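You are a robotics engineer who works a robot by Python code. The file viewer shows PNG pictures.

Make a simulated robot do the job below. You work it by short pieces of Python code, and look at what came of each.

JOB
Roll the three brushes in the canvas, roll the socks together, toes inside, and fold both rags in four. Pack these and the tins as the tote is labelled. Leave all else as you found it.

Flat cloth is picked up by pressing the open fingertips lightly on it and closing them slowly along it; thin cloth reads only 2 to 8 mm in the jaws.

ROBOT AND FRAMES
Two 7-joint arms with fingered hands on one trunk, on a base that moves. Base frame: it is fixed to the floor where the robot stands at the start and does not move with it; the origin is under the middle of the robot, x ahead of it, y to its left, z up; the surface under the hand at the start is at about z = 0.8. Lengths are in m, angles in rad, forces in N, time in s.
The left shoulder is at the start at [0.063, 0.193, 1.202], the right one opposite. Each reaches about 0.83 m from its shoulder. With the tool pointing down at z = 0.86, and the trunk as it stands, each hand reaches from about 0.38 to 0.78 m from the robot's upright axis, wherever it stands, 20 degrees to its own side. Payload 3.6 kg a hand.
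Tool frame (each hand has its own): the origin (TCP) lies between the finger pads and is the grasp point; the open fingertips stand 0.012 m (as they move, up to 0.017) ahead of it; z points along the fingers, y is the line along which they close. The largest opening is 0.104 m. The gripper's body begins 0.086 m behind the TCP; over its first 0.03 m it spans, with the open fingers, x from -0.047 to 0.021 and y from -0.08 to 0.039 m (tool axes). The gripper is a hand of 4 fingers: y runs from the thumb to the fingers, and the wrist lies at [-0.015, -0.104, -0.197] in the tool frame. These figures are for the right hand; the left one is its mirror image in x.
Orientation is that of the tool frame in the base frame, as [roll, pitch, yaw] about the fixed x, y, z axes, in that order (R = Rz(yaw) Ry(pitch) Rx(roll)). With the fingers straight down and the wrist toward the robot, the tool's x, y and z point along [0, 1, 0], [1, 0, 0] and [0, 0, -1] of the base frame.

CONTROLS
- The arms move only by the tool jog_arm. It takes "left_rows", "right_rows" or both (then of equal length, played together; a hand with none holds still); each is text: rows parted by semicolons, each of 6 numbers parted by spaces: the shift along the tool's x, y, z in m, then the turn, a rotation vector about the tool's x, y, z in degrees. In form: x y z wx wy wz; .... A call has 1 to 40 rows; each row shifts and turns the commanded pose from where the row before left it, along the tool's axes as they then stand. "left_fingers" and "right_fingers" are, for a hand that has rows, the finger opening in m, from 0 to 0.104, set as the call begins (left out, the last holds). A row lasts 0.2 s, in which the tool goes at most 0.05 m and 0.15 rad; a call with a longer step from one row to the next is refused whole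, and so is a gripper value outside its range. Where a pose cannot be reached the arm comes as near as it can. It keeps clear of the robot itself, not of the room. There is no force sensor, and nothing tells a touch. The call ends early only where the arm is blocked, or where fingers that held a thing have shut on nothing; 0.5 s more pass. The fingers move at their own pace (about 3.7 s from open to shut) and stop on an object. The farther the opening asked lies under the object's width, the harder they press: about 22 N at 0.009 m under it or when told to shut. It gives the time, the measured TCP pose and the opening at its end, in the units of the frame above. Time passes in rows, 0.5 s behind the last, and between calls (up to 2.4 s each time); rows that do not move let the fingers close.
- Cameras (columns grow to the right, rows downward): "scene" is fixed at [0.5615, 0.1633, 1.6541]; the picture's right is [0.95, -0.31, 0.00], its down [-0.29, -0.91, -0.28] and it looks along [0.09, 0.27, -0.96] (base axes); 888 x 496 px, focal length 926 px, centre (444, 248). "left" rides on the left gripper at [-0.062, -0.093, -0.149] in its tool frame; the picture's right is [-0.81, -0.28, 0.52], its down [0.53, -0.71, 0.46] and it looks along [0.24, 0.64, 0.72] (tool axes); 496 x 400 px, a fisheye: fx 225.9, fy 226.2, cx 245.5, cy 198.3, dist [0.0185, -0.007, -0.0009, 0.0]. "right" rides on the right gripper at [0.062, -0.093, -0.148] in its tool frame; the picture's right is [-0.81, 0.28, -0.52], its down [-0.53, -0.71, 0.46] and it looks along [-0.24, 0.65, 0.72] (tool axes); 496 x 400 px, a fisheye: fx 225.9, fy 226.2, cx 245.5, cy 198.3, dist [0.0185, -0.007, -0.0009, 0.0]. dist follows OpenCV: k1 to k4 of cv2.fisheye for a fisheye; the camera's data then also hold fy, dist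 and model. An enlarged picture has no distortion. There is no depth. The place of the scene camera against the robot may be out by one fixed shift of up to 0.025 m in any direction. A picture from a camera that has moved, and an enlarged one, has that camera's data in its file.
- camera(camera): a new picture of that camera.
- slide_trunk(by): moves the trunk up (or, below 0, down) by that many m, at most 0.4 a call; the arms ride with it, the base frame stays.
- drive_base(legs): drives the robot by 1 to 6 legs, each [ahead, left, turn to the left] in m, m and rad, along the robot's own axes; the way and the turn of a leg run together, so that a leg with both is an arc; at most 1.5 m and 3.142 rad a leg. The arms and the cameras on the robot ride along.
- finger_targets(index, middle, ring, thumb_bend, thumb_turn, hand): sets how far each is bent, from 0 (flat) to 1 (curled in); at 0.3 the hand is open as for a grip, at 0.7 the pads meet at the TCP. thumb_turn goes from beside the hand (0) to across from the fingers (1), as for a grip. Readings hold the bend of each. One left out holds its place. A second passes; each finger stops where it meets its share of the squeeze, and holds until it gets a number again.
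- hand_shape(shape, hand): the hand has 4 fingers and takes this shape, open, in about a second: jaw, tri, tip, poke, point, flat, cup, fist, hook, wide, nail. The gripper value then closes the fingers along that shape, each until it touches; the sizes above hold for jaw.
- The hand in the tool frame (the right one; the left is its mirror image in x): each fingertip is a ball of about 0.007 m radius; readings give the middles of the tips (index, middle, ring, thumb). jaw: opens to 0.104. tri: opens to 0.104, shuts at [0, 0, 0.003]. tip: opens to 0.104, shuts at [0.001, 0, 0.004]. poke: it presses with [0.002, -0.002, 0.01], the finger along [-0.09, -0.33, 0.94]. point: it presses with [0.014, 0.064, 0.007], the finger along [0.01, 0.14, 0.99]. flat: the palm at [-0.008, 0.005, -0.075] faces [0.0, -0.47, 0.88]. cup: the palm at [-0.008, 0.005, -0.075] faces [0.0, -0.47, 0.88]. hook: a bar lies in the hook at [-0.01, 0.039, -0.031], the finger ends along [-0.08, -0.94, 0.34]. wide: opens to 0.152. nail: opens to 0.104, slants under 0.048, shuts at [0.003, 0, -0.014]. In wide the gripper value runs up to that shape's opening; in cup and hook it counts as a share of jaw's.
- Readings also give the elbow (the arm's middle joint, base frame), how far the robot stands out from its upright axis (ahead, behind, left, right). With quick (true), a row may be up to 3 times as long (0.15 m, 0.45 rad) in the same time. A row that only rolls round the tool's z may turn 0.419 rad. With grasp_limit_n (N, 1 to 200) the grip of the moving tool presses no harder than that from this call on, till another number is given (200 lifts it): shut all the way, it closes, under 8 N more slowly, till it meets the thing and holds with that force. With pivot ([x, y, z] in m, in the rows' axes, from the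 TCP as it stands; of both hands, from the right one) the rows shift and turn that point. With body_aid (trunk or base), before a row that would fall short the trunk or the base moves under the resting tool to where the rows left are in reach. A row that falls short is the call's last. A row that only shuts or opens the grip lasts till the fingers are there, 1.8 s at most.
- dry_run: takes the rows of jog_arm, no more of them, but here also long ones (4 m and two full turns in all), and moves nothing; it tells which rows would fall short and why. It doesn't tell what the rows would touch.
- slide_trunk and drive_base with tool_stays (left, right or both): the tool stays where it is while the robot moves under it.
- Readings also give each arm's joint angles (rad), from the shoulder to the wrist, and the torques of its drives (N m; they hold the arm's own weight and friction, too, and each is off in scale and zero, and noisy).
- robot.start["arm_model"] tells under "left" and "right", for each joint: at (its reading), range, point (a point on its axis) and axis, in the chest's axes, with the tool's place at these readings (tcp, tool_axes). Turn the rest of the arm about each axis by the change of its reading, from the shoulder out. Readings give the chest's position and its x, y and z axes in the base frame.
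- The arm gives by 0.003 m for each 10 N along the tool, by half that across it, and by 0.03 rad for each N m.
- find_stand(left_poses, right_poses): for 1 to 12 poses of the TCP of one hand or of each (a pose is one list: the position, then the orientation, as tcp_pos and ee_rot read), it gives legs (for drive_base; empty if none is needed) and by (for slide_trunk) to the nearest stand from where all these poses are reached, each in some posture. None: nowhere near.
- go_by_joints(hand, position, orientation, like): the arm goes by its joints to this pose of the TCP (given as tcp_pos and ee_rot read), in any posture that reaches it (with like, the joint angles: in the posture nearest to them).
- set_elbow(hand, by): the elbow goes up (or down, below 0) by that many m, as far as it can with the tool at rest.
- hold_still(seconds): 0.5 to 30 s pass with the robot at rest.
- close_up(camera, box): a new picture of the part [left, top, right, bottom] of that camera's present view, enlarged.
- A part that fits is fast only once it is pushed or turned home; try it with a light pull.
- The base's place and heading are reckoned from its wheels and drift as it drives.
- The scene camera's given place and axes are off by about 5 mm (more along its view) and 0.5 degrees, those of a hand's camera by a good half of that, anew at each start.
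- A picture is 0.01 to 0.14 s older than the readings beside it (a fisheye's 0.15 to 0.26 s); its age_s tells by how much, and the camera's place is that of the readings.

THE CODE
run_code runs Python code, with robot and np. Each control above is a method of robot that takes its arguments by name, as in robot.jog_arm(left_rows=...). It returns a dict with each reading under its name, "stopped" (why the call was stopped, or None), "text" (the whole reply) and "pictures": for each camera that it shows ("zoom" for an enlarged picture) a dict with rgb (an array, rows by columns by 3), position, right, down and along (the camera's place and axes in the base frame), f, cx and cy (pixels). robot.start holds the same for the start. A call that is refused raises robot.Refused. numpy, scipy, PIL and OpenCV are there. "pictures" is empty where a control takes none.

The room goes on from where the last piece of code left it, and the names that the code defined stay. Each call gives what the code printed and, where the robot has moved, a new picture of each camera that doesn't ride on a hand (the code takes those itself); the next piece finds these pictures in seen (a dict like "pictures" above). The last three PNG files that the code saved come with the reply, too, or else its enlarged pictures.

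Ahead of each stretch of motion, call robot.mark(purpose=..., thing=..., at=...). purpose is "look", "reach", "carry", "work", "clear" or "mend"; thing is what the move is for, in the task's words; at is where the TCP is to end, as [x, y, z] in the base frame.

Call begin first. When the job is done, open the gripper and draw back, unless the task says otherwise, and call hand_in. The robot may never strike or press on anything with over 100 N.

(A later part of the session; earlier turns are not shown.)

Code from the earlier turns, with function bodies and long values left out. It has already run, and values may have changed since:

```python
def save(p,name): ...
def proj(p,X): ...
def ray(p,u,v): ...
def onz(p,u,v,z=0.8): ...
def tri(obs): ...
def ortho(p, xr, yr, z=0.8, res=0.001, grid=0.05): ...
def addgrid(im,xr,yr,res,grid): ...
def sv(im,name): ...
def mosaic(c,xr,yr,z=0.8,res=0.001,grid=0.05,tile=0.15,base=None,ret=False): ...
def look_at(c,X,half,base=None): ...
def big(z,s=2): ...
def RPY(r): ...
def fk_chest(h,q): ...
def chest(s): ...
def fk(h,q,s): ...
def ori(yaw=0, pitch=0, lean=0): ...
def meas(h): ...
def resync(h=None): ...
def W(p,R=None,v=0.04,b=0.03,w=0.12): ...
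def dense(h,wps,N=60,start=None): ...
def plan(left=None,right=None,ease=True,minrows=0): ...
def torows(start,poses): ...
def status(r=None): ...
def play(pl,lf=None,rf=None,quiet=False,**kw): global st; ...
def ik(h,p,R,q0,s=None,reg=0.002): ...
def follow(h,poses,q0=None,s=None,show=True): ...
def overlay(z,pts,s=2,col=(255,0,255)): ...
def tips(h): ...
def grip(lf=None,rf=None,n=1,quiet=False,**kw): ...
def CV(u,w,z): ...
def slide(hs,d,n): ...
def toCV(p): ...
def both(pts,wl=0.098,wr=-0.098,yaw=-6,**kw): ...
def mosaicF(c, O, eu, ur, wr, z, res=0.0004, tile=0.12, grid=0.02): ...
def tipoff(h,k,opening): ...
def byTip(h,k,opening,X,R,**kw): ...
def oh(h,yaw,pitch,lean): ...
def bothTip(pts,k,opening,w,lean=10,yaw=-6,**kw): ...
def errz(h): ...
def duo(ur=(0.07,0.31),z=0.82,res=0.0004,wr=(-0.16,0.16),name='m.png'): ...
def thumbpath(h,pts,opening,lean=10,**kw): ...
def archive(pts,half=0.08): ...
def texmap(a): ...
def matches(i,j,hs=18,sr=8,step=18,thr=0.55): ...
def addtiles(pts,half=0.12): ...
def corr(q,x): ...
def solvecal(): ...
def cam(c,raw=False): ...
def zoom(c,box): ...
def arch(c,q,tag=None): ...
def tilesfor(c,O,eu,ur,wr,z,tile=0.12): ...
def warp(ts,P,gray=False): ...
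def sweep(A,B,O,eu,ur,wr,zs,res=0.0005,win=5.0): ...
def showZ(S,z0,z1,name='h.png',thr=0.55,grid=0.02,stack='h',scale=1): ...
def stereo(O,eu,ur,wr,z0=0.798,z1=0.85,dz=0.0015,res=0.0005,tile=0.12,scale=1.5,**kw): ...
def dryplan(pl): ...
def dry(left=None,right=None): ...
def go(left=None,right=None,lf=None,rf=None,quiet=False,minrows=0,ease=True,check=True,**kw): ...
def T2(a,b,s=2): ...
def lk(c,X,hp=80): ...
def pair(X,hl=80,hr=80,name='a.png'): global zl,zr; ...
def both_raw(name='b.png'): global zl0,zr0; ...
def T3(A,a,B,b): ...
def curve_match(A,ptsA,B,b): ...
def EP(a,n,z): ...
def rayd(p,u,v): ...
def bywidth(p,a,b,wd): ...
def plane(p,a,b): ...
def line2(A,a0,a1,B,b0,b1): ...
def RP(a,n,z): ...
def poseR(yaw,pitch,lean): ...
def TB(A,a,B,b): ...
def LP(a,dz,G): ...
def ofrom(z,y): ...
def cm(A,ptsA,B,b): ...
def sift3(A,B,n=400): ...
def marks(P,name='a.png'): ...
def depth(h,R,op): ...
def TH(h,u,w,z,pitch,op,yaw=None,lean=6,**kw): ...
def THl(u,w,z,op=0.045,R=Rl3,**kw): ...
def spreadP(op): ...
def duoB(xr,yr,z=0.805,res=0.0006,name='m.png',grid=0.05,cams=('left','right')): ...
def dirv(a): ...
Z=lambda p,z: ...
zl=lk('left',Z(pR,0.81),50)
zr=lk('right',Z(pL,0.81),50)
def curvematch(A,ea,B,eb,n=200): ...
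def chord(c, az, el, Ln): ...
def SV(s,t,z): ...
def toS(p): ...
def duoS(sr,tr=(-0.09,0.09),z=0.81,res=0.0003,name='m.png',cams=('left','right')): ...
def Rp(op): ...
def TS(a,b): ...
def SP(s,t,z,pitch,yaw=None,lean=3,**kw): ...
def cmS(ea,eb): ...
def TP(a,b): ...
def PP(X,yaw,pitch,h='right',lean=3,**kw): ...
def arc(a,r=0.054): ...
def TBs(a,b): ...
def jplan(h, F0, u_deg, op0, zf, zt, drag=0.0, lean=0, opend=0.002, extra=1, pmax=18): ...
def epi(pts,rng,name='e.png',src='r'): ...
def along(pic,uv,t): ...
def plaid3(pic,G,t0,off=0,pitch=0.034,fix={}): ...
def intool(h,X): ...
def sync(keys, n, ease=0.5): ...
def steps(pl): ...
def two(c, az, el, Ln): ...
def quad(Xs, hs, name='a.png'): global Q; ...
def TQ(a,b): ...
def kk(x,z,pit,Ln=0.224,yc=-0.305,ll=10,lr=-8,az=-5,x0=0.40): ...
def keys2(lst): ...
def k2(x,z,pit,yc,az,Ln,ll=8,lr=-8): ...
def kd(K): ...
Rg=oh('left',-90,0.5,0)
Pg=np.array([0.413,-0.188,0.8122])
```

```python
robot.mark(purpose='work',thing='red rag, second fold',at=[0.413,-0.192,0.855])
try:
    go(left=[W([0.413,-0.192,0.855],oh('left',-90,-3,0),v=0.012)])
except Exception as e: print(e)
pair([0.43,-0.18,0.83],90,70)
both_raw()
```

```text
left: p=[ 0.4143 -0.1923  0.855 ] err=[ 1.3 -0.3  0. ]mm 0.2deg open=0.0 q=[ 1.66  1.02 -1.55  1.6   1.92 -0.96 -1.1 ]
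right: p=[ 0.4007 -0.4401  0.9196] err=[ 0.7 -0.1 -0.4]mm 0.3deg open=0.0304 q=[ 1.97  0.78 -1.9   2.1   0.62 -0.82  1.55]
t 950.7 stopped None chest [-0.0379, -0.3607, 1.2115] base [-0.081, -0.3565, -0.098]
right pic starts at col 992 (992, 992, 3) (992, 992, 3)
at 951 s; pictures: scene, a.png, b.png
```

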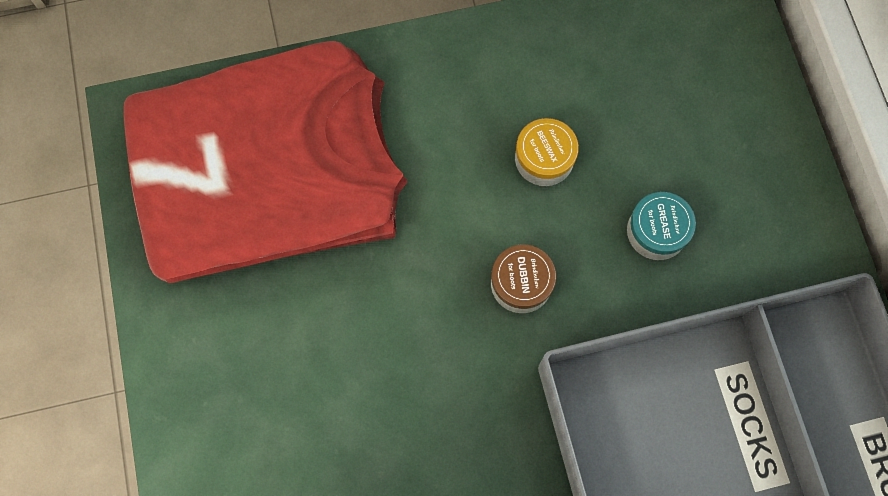

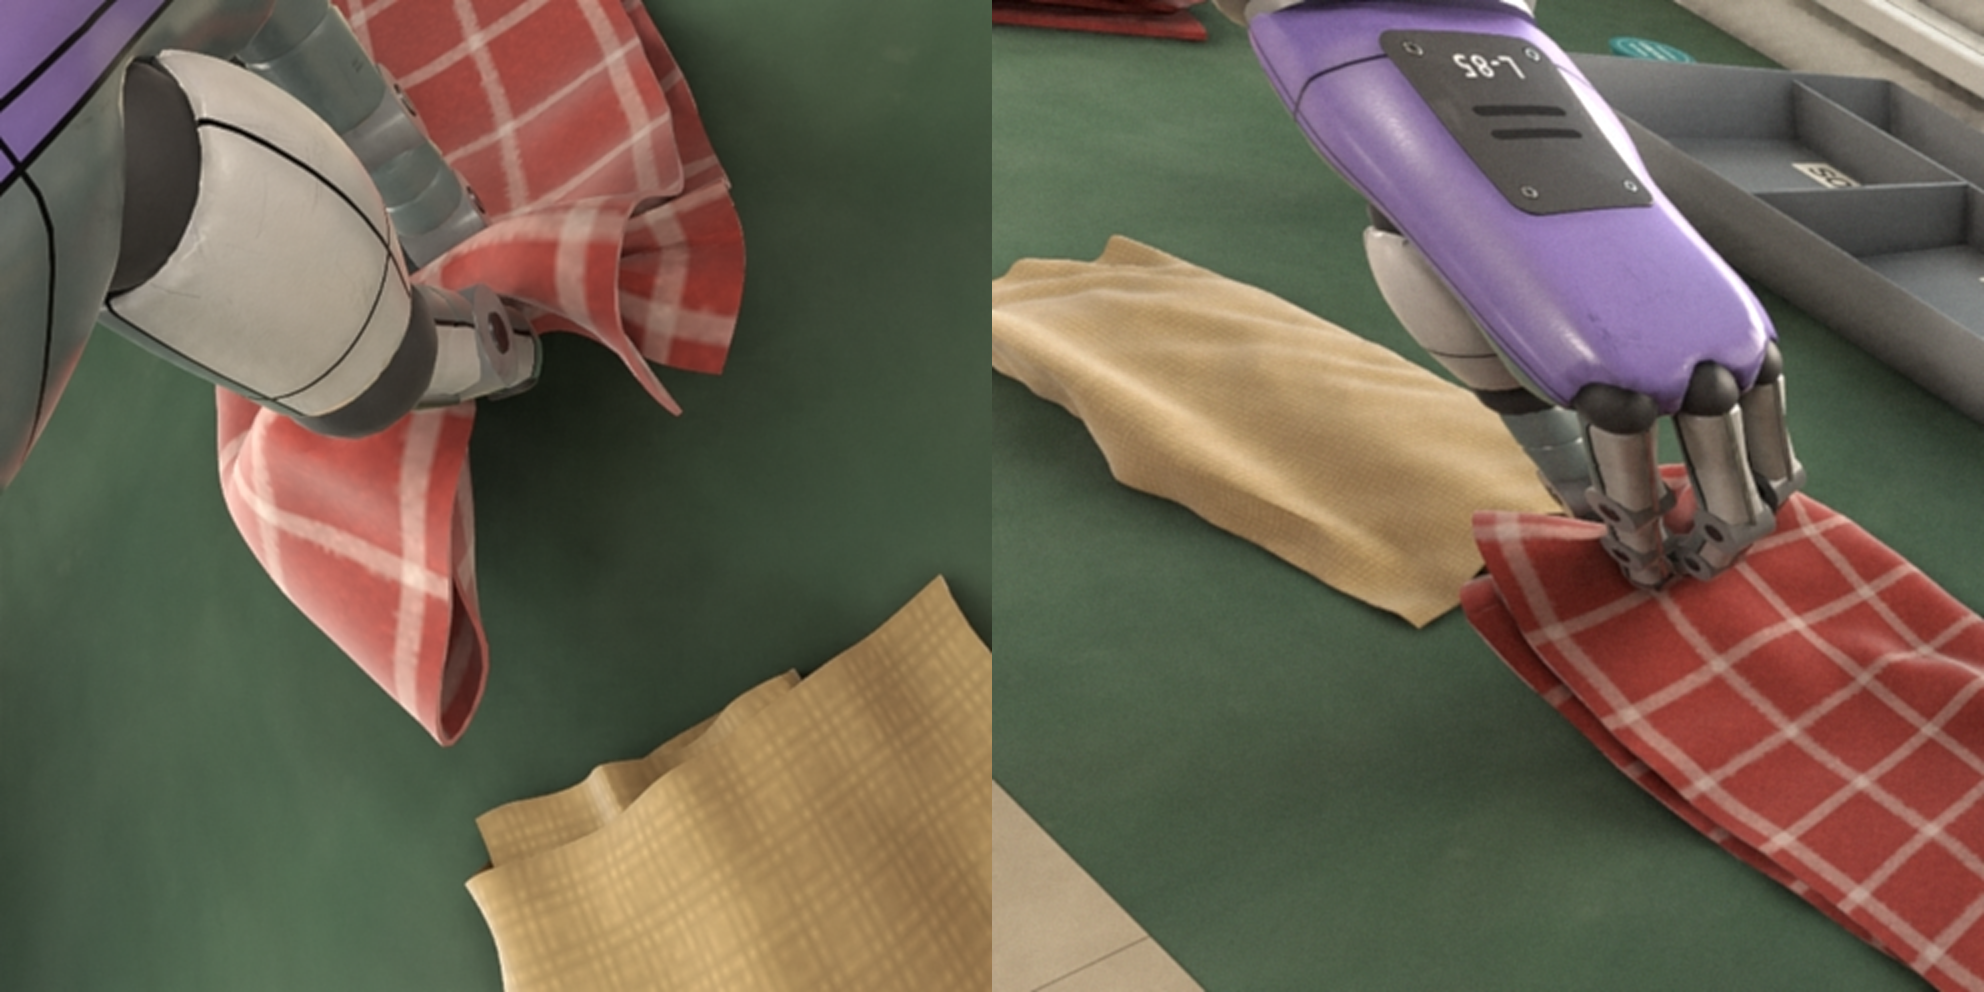

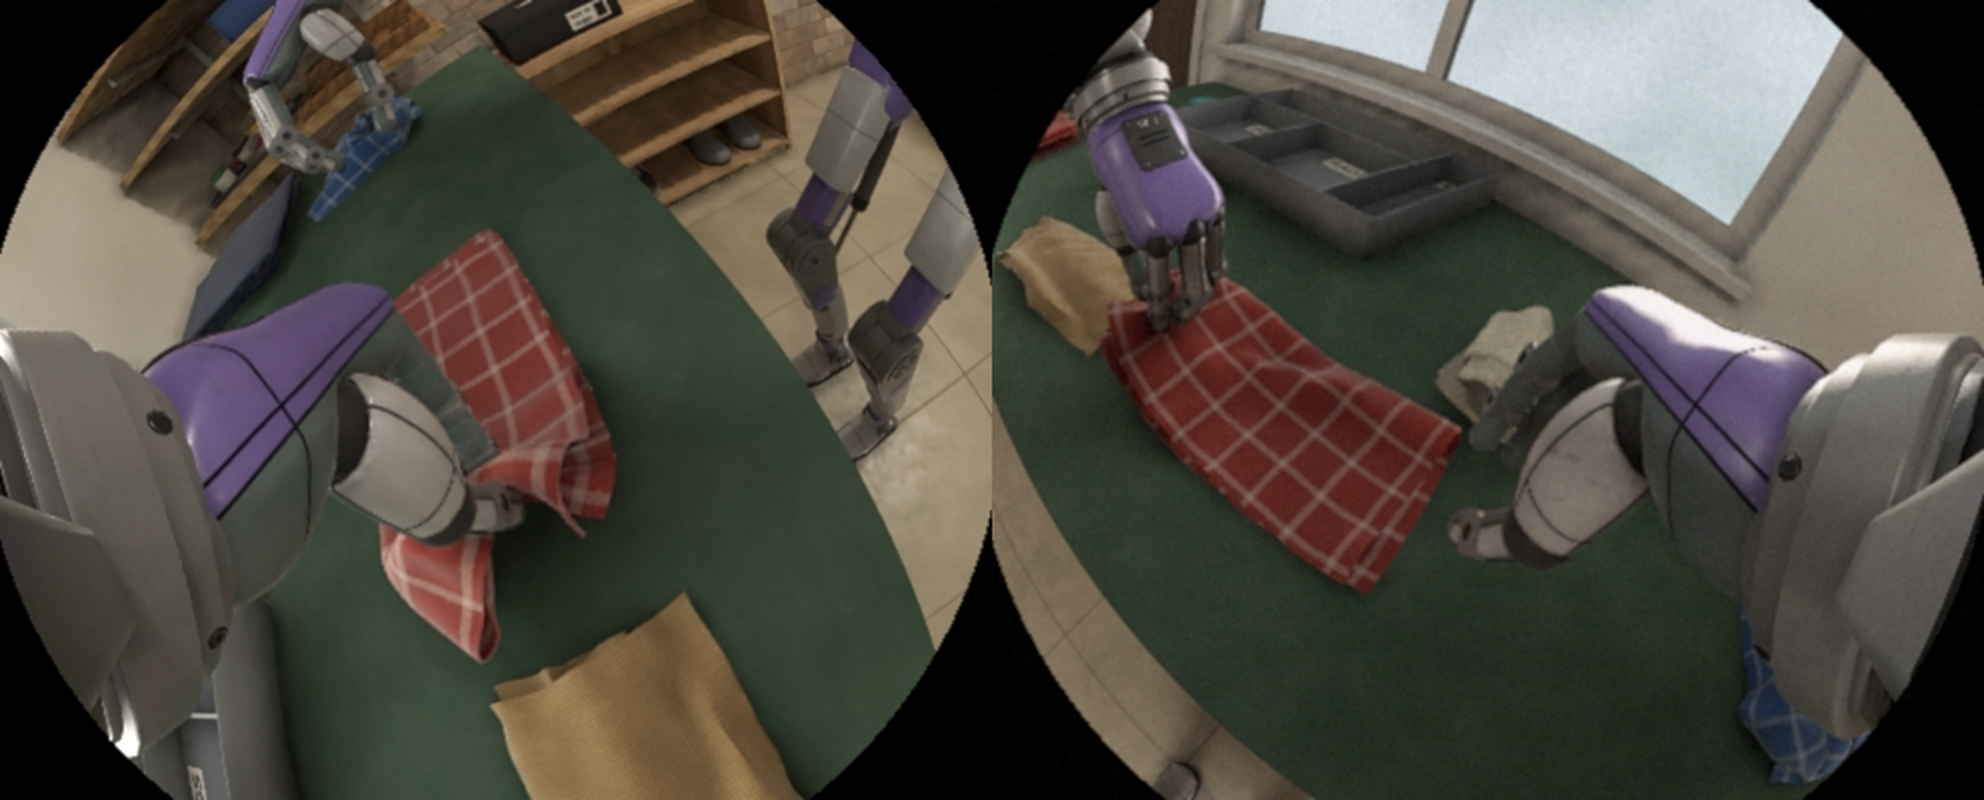

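```python
robot.mark(purpose='work',thing='red rag, second fold',at=[0.414,-0.30,0.905])
pl=sync({'left':[W([0.414,-0.238,0.893],oh('left',-90,-12,0)),W([0.414,-0.30,0.905],oh('left',-90,-26,0))],
         'right':[W([0.405,-0.52,0.92],oh('right',22,5,12)),W([0.42,-0.59,0.92],oh('right',38,5,10))]},11)
if dryplan(pl):
    try: play(pl)
    except Exception as e: print(e)
pair([0.43,-0.31,0.85],90,70)
both_raw()
```

```text
left: p=[ 0.4152 -0.3     0.9049] err=[ 1.2  0.  -0.1]mm 0.3deg open=0.0 q=[ 1.93  0.6  -1.69  1.63  1.58 -1.23 -0.44]
right: p=[ 0.4207 -0.5904  0.9195] err=[ 0.7 -0.4 -0.5]mm 0.2deg open=0.0304 q=[ 2.08  1.05 -1.98  1.73  1.95 -0.52 -0.31]
t 953.4 stopped None chest [-0.0376, -0.3607, 1.2104] base [-0.081, -0.3565, -0.098]
right pic starts at col 992 (992, 992, 3) (992, 992, 3)
at 953 s; pictures: scene, a.png, b.png
```

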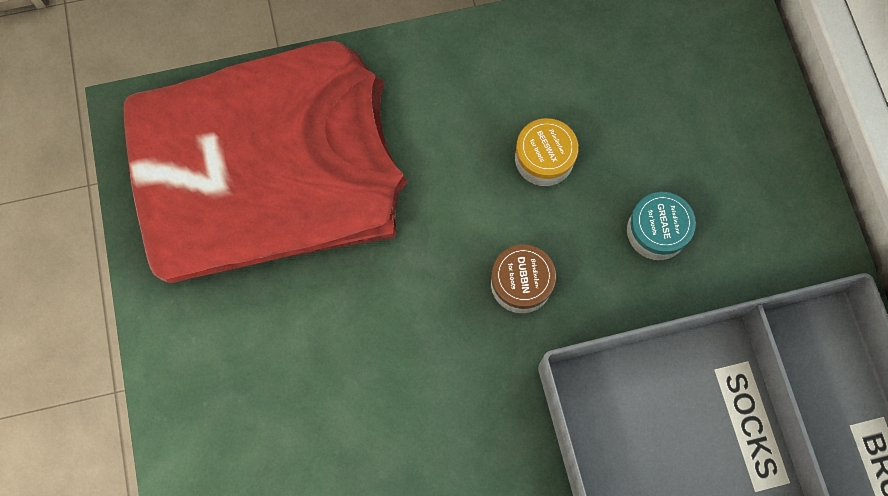

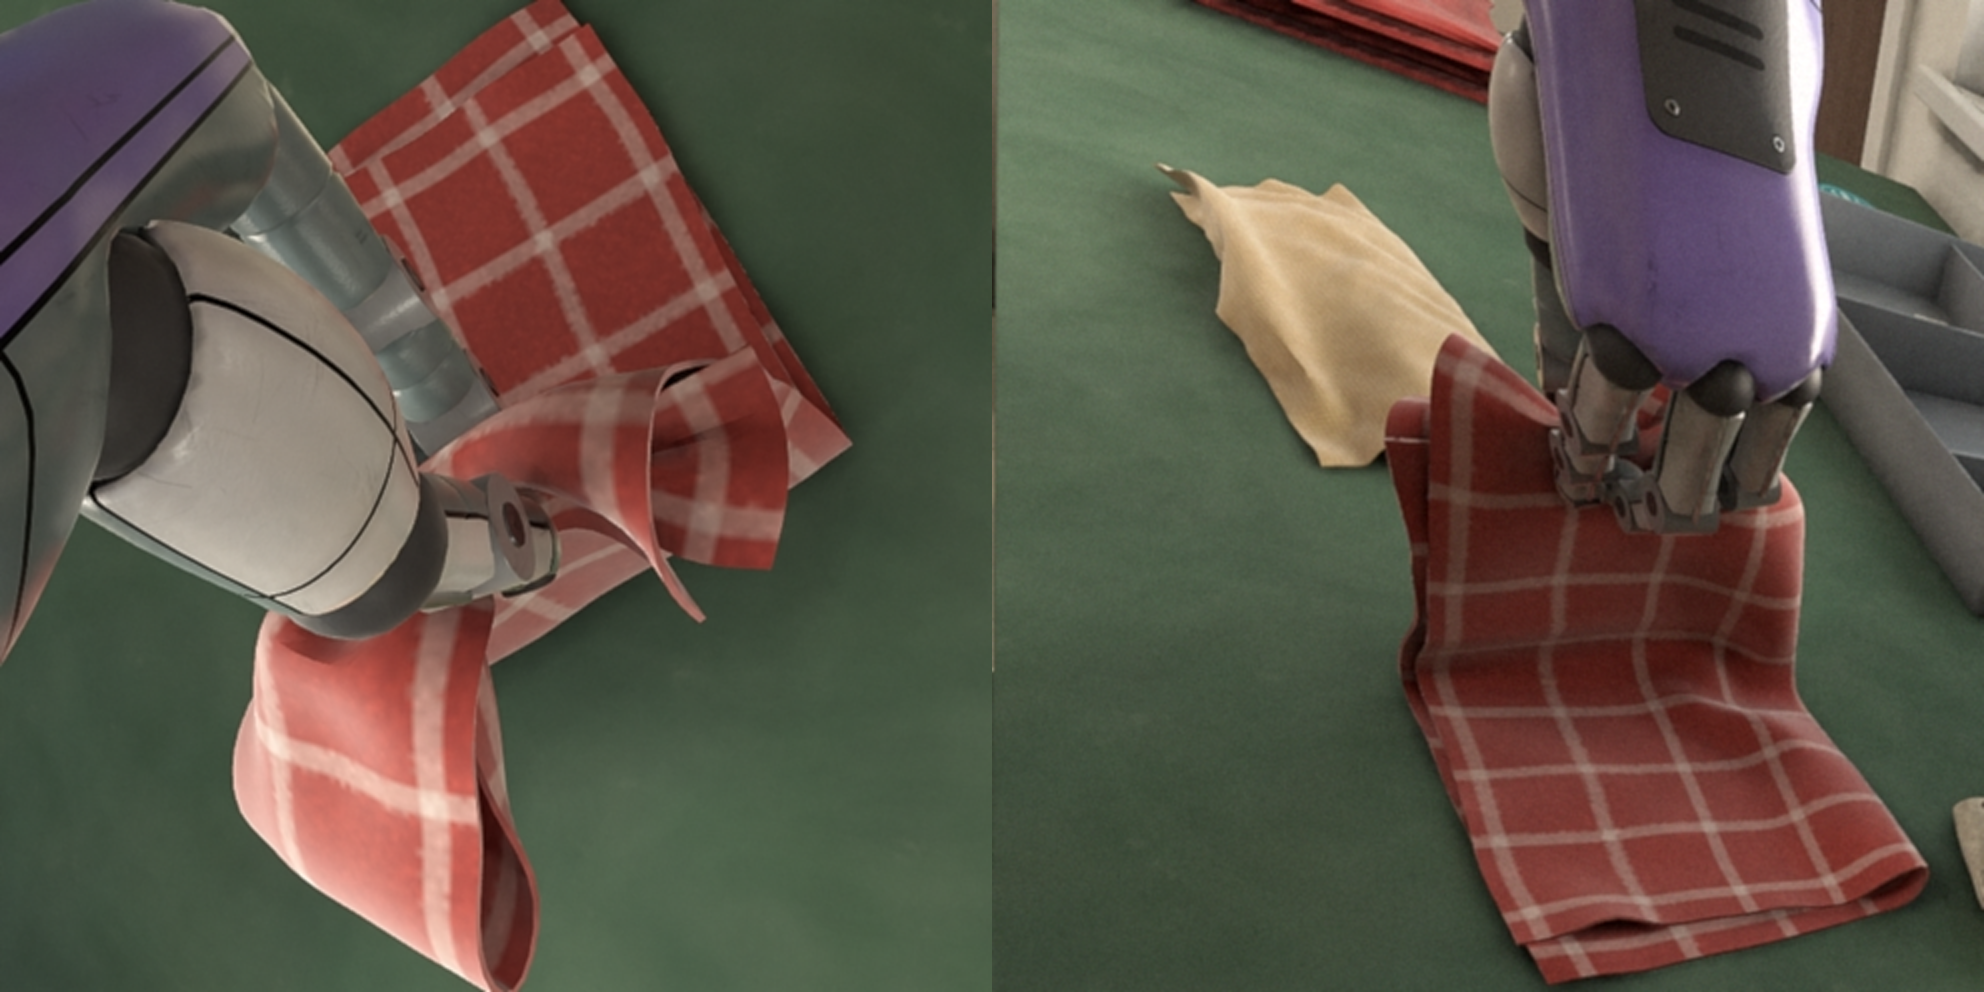

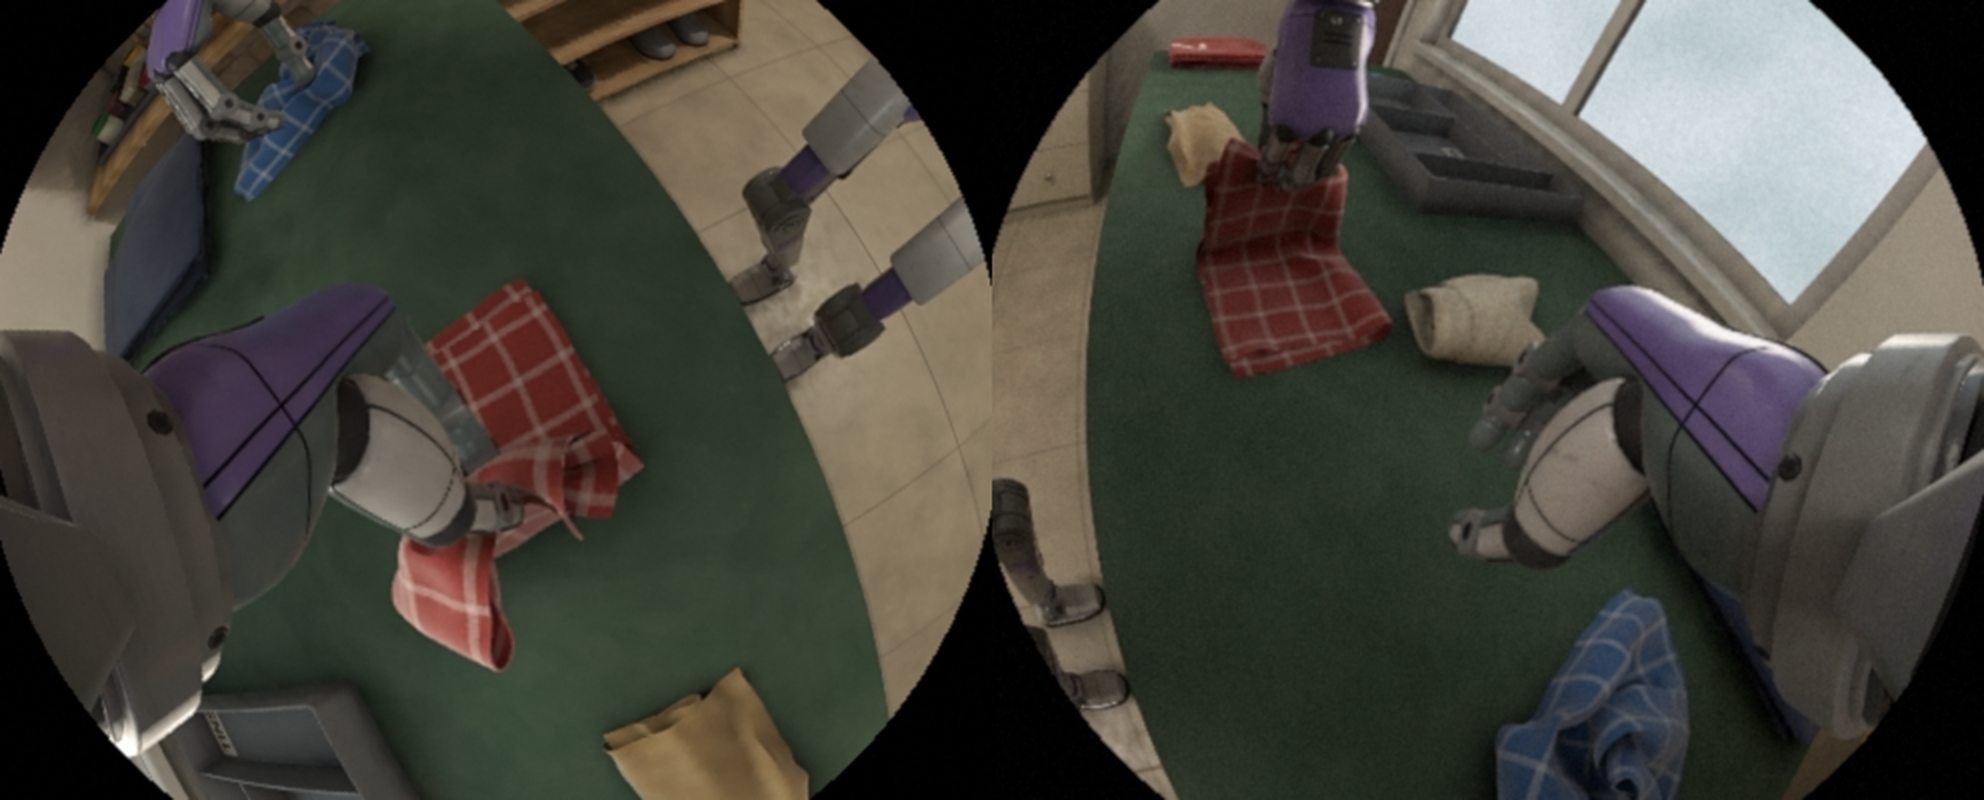

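```python
for nm,(u,v),z in [('botcorner',(1550,983),0.803),('topcorner',(1518,944),0.806),('tube',(1927,885),0.808),('s8',(1527,918),0.806),('s7',(1492,843),0.806),('s6',(1468,775),0.806),('s5',(1448,712),0.806),('s4',(1440,665),0.81),('foldfar',(1797,700),0.81),('s6far',(1832,745),0.81)]:
    print(nm,np.round(onz(zr,(u-992)/2,v/2,z),4))
print(np.round(TBs((588,70),(1527,918))[0] if isinstance(TBs((588,70),(1527,918)),tuple) else TBs((588,70),(1527,918)),4))
for k,v in tips('left').items() if isinstance(tips('left'),dict) else []: print(k,np.round(v,4))
pair([0.43,-0.30,0.89],50,35)
```

```text
botcorner [ 0.3679 -0.4181  0.803 ]
topcorner [ 0.3635 -0.403   0.806 ]
tube [ 0.5064 -0.4093  0.808 ]
s8 [ 0.3688 -0.3931  0.806 ]
s7 [ 0.3684 -0.3586  0.806 ]
s6 [ 0.3702 -0.3252  0.806 ]
s5 [ 0.3727 -0.2917  0.806 ]
s4 [ 0.3759 -0.2704  0.81  ]
foldfar [ 0.5015 -0.2959  0.81  ]
s6far [ 0.5039 -0.3261  0.81  ]
[ 0.3695 -0.3919  0.8047]
right pic starts at col 992 (992, 992, 3) (992, 992, 3)
at 953 s; pictures: a.png
```

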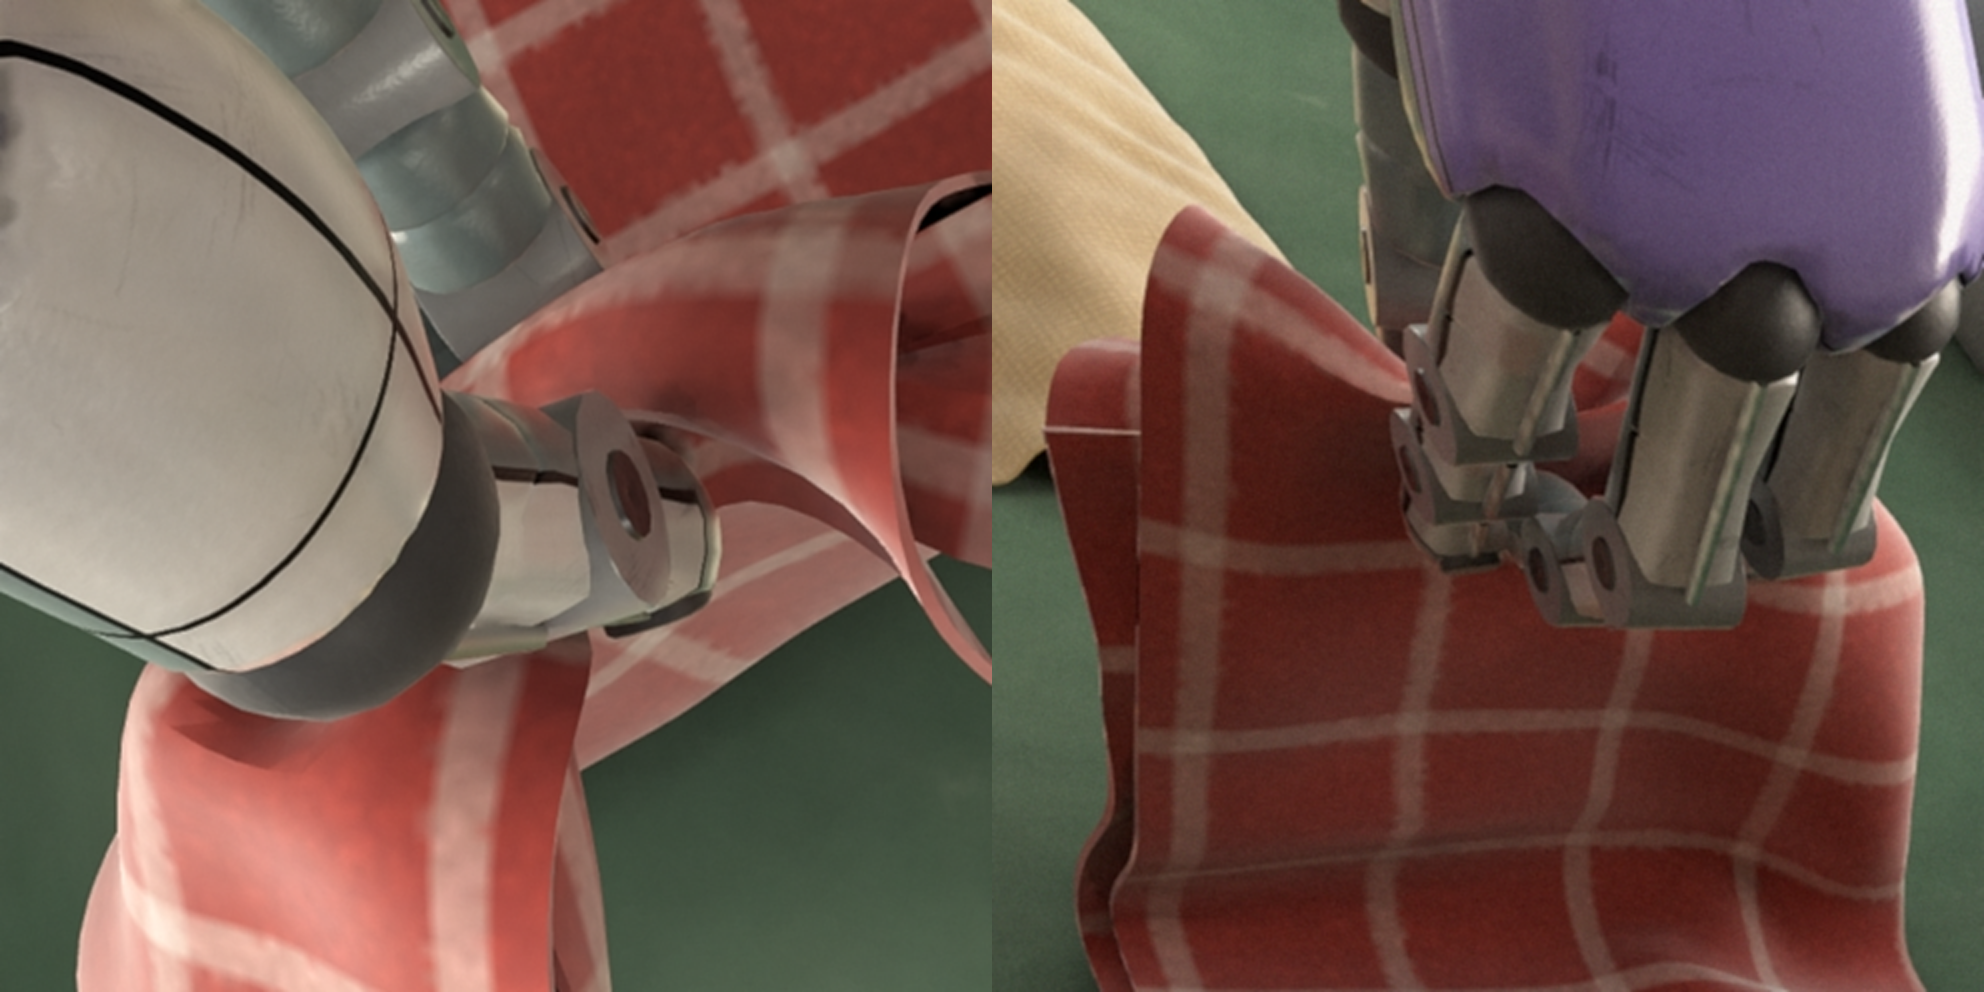

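```python
robot.mark(purpose='work',thing='red rag, second fold',at=[0.414,-0.362,0.834])
pl=sync({'left':[W([0.414,-0.338,0.872],oh('left',-90,-38,0)),W([0.414,-0.362,0.834],oh('left',-90,-46,0))]},9)
if dryplan(pl):
    try: play(pl)
    except Exception as e: print(e)
pair([0.43,-0.33,0.83],90,55)
both_raw()
```

```text
left: p=[ 0.4154 -0.3619  0.8337] err=[ 1.4  0.1 -0.3]mm 0.2deg open=0.0 q=[ 1.84  0.13 -1.85  1.2   1.47 -1.38 -0.35]
right: p=[ 0.4205 -0.5902  0.9194] err=[ 0.5 -0.2 -0.6]mm 0.3deg open=0.0304 q=[ 2.07  1.04 -1.98  1.73  1.95 -0.52 -0.31]
t 955.6 stopped None chest [-0.0379, -0.3608, 1.2116] base [-0.081, -0.3565, -0.098]
right pic starts at col 992 (992, 992, 3) (992, 992, 3)
at 956 s; pictures: scene, a.png, b.png
```

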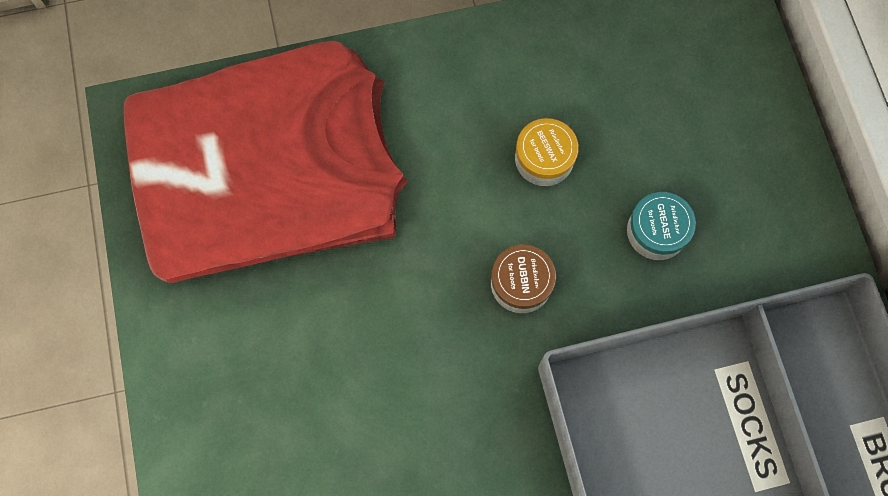

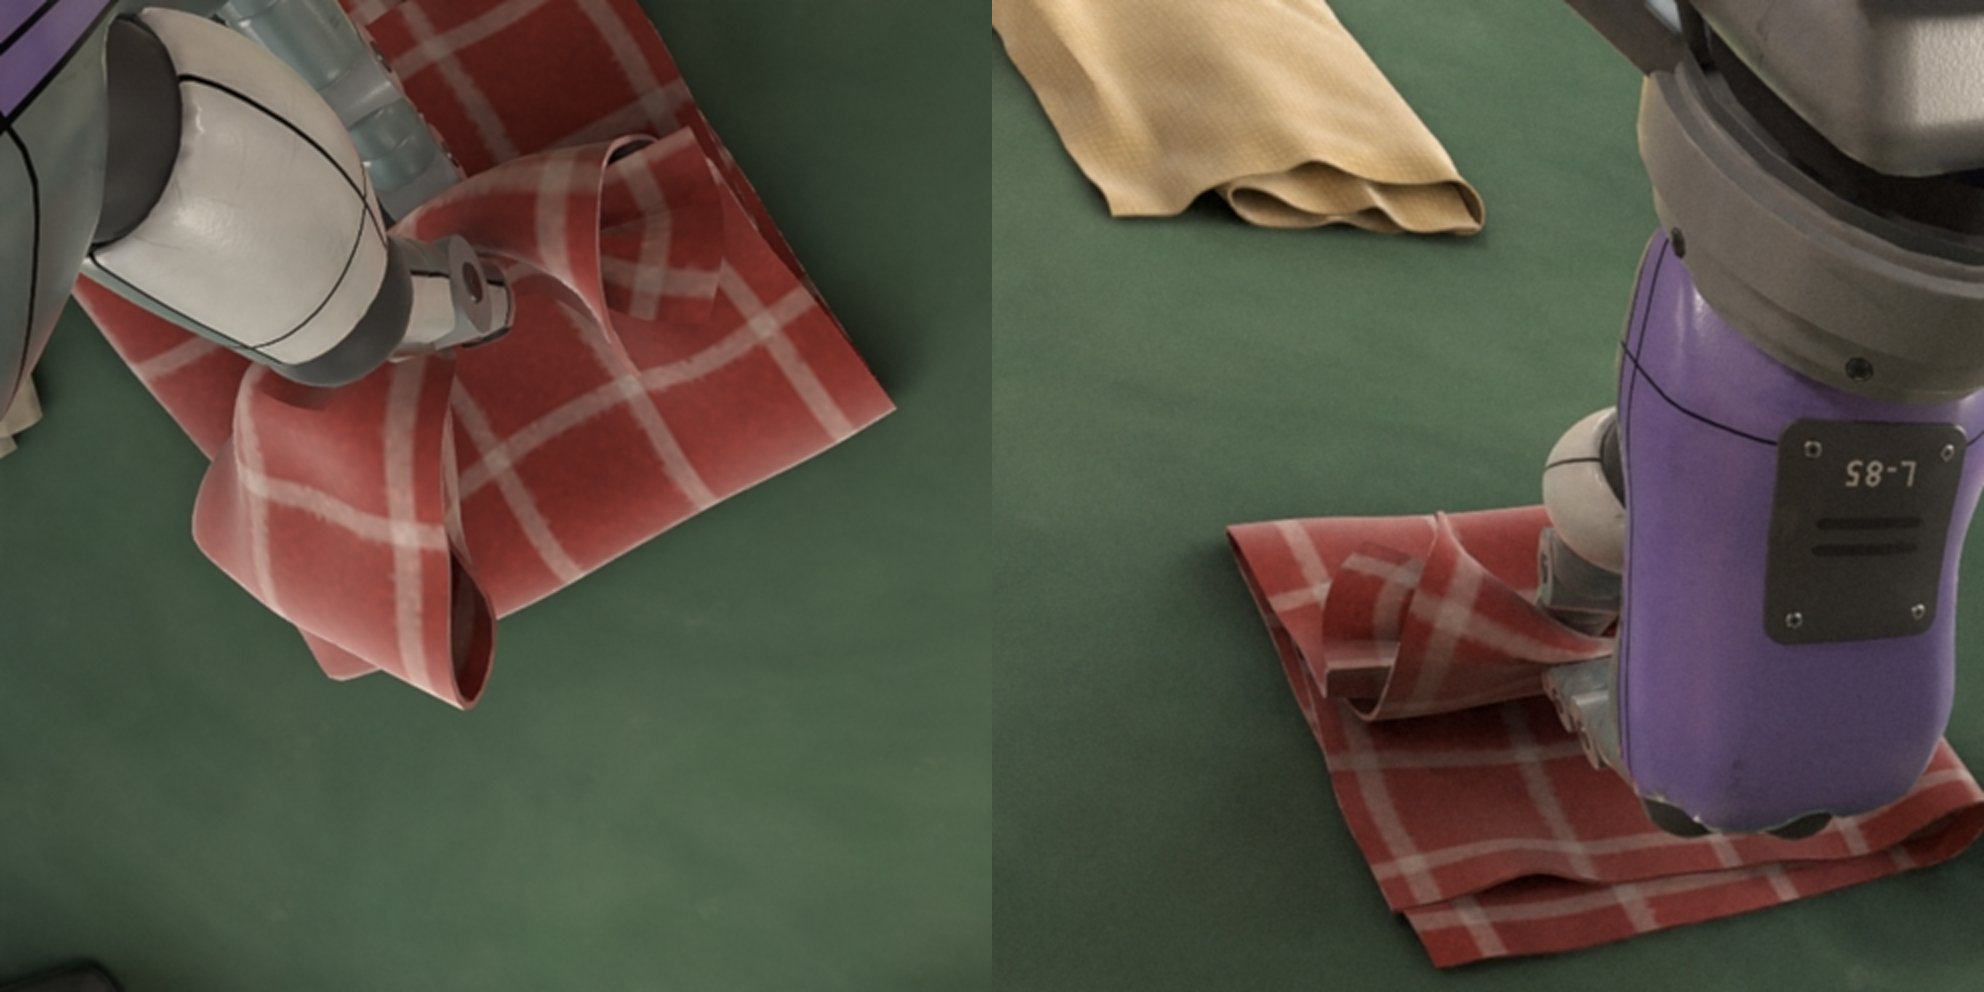

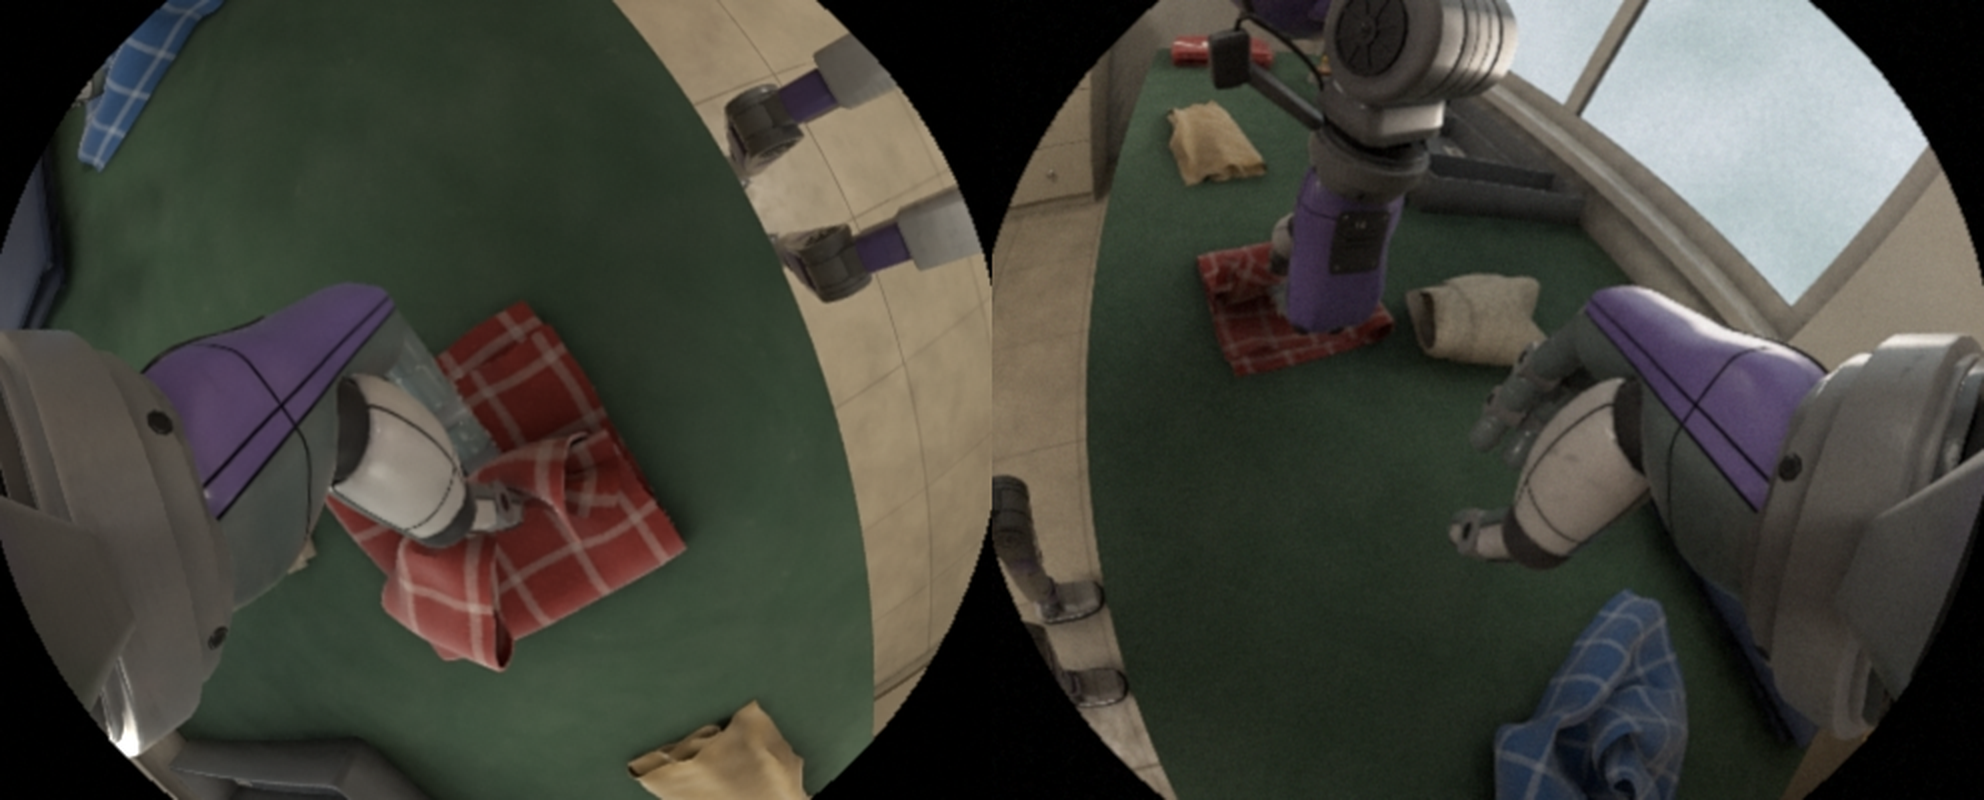

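```python
robot.mark(purpose='clear',thing='red rag',at=[0.414,-0.362,0.850])
pl=sync({'left':[W([0.414,-0.362,0.850],oh('left',-90,-32,0))]},9,ease=0.2)
if dryplan(pl):
    try: play(pl,lf=0.055)
    except Exception as e: print(e)
pair([0.43,-0.33,0.83],90,55)
```

```text
left: p=[ 0.4155 -0.3618  0.8499] err=[ 1.5  0.2 -0.1]mm 0.2deg open=0.0546 q=[ 1.86  0.32 -1.78  1.4   1.5  -1.22 -0.37]
right: p=[ 0.4205 -0.5902  0.9193] err=[ 0.5 -0.2 -0.7]mm 0.3deg open=0.0304 q=[ 2.08  1.05 -1.98  1.73  1.95 -0.52 -0.31]
t 957.9 stopped None chest [-0.0376, -0.3607, 1.2106] base [-0.081, -0.3565, -0.098]
right pic starts at col 992 (992, 992, 3) (992, 992, 3)
at 958 s; pictures: scene, a.png
```

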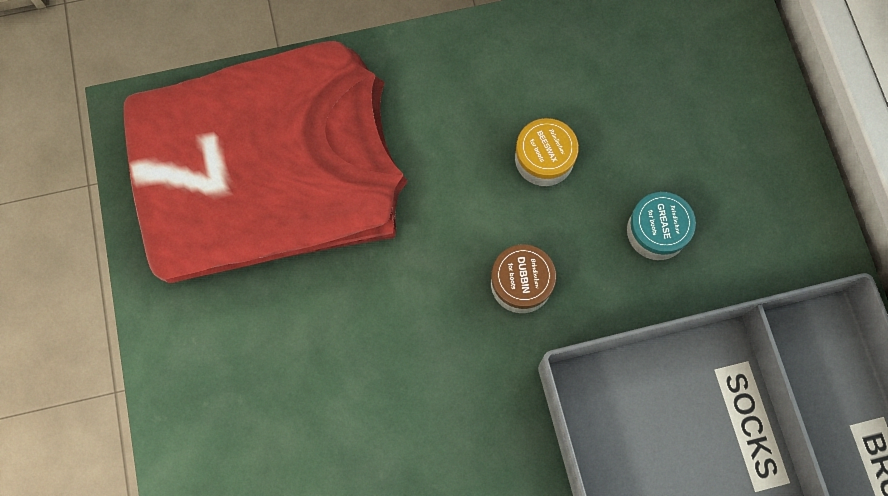

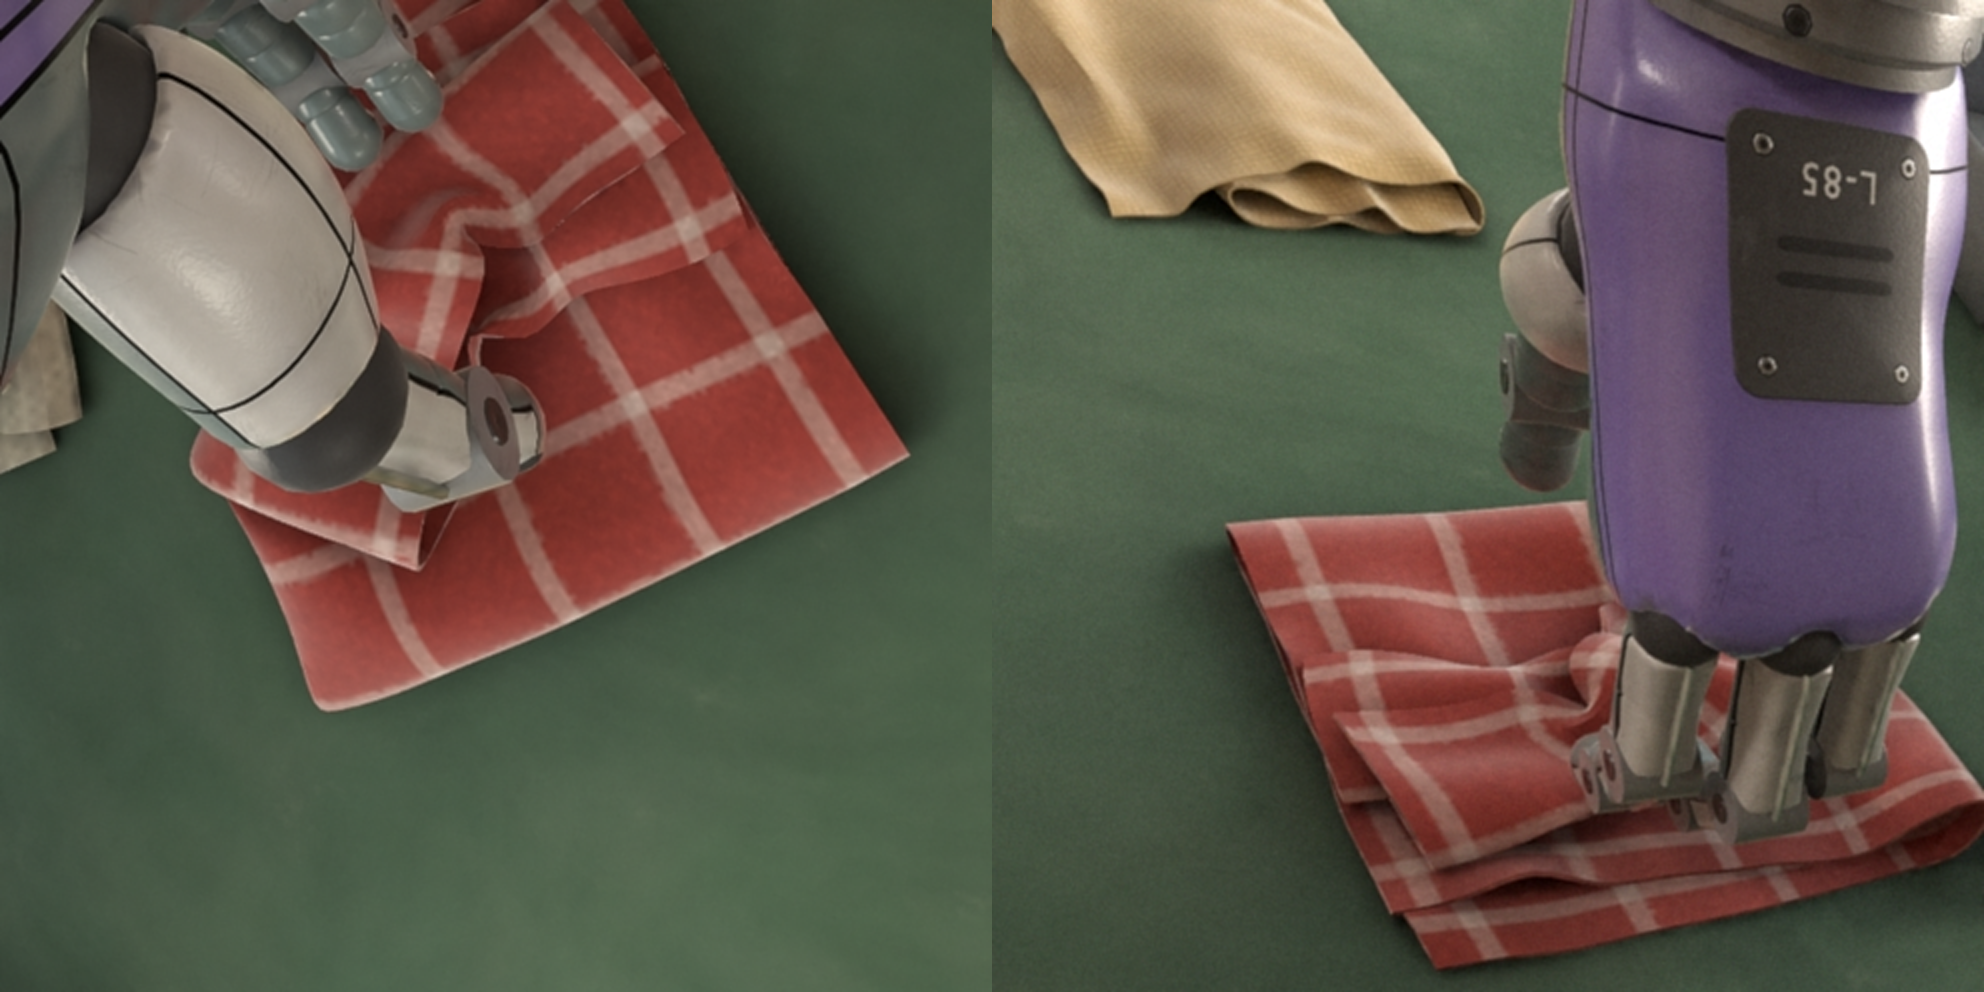

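```python
def T(a,b):
    r=TBs(a,b); return np.round(r[0],4) if isinstance(r,tuple) else np.round(r,4)
for nm,a,b in [('upcorner',(683,128),(1335,713)),('lowcorner',(748,225),(1305,657)),('foldnear',(908,455),(1228,527)),('s00up',(640,125),(1378,737)),('s01up',(522,213),(1527,718)),('s00low',(688,225),(1360,668)),('s01low',(556,283),(1520,670)),('s30',(772,345),(1320,595)),('s31',(640,402),(1472,603))]:
    print(nm,TBs(a,b))
for nm,(u,v),z in [('tube end',(418,568),0.825),('crest far',(195,465),0.825),('pleat top',(475,235),0.828),('low pleat',(472,340),0.824),('fold far',(325,710),0.812)]:
    print(nm,np.round(onz(zl,u/2,v/2,z),4))
print(np.round(onz(zr,(1425-992)/2,868/2,0.818),4))
pair([0.44,-0.325,0.82],45,30)
```

```text
upcorner (array([ 0.3657, -0.3558,  0.8206]), array([0.0009, 0.0009]))
lowcorner (array([ 0.3657, -0.3318,  0.816 ]), array([0.001, 0.001]))
foldnear (array([ 0.3637, -0.2755,  0.8092]), array([0.0007, 0.0007]))
s00up (array([ 0.3729, -0.3607,  0.8169]), array([0.0005, 0.0005]))
s01up (array([ 0.4054, -0.3573,  0.8152]), array([0.0003, 0.0003]))
s00low (array([ 0.3756, -0.3377,  0.8168]), array([0.0005, 0.0005]))
s01low (array([ 0.4083, -0.3404,  0.815 ]), array([0.0014, 0.0014]))
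s30 (array([ 0.3749, -0.3078,  0.8138]), array([0.0008, 0.0008]))
s31 (array([ 0.4072, -0.3088,  0.81  ]), array([0.0015, 0.0015]))
tube end [ 0.4646 -0.3028  0.825 ]
crest far [ 0.5032 -0.3457  0.825 ]
pleat top [ 0.4133 -0.3587  0.828 ]
low pleat [ 0.4273 -0.3395  0.824 ]
fold far [ 0.5119 -0.2792  0.812 ]
[ 0.3707 -0.402   0.818 ]
right pic starts at col 992 (992, 992, 3) (992, 992, 3)
at 958 s; pictures: a.png
```

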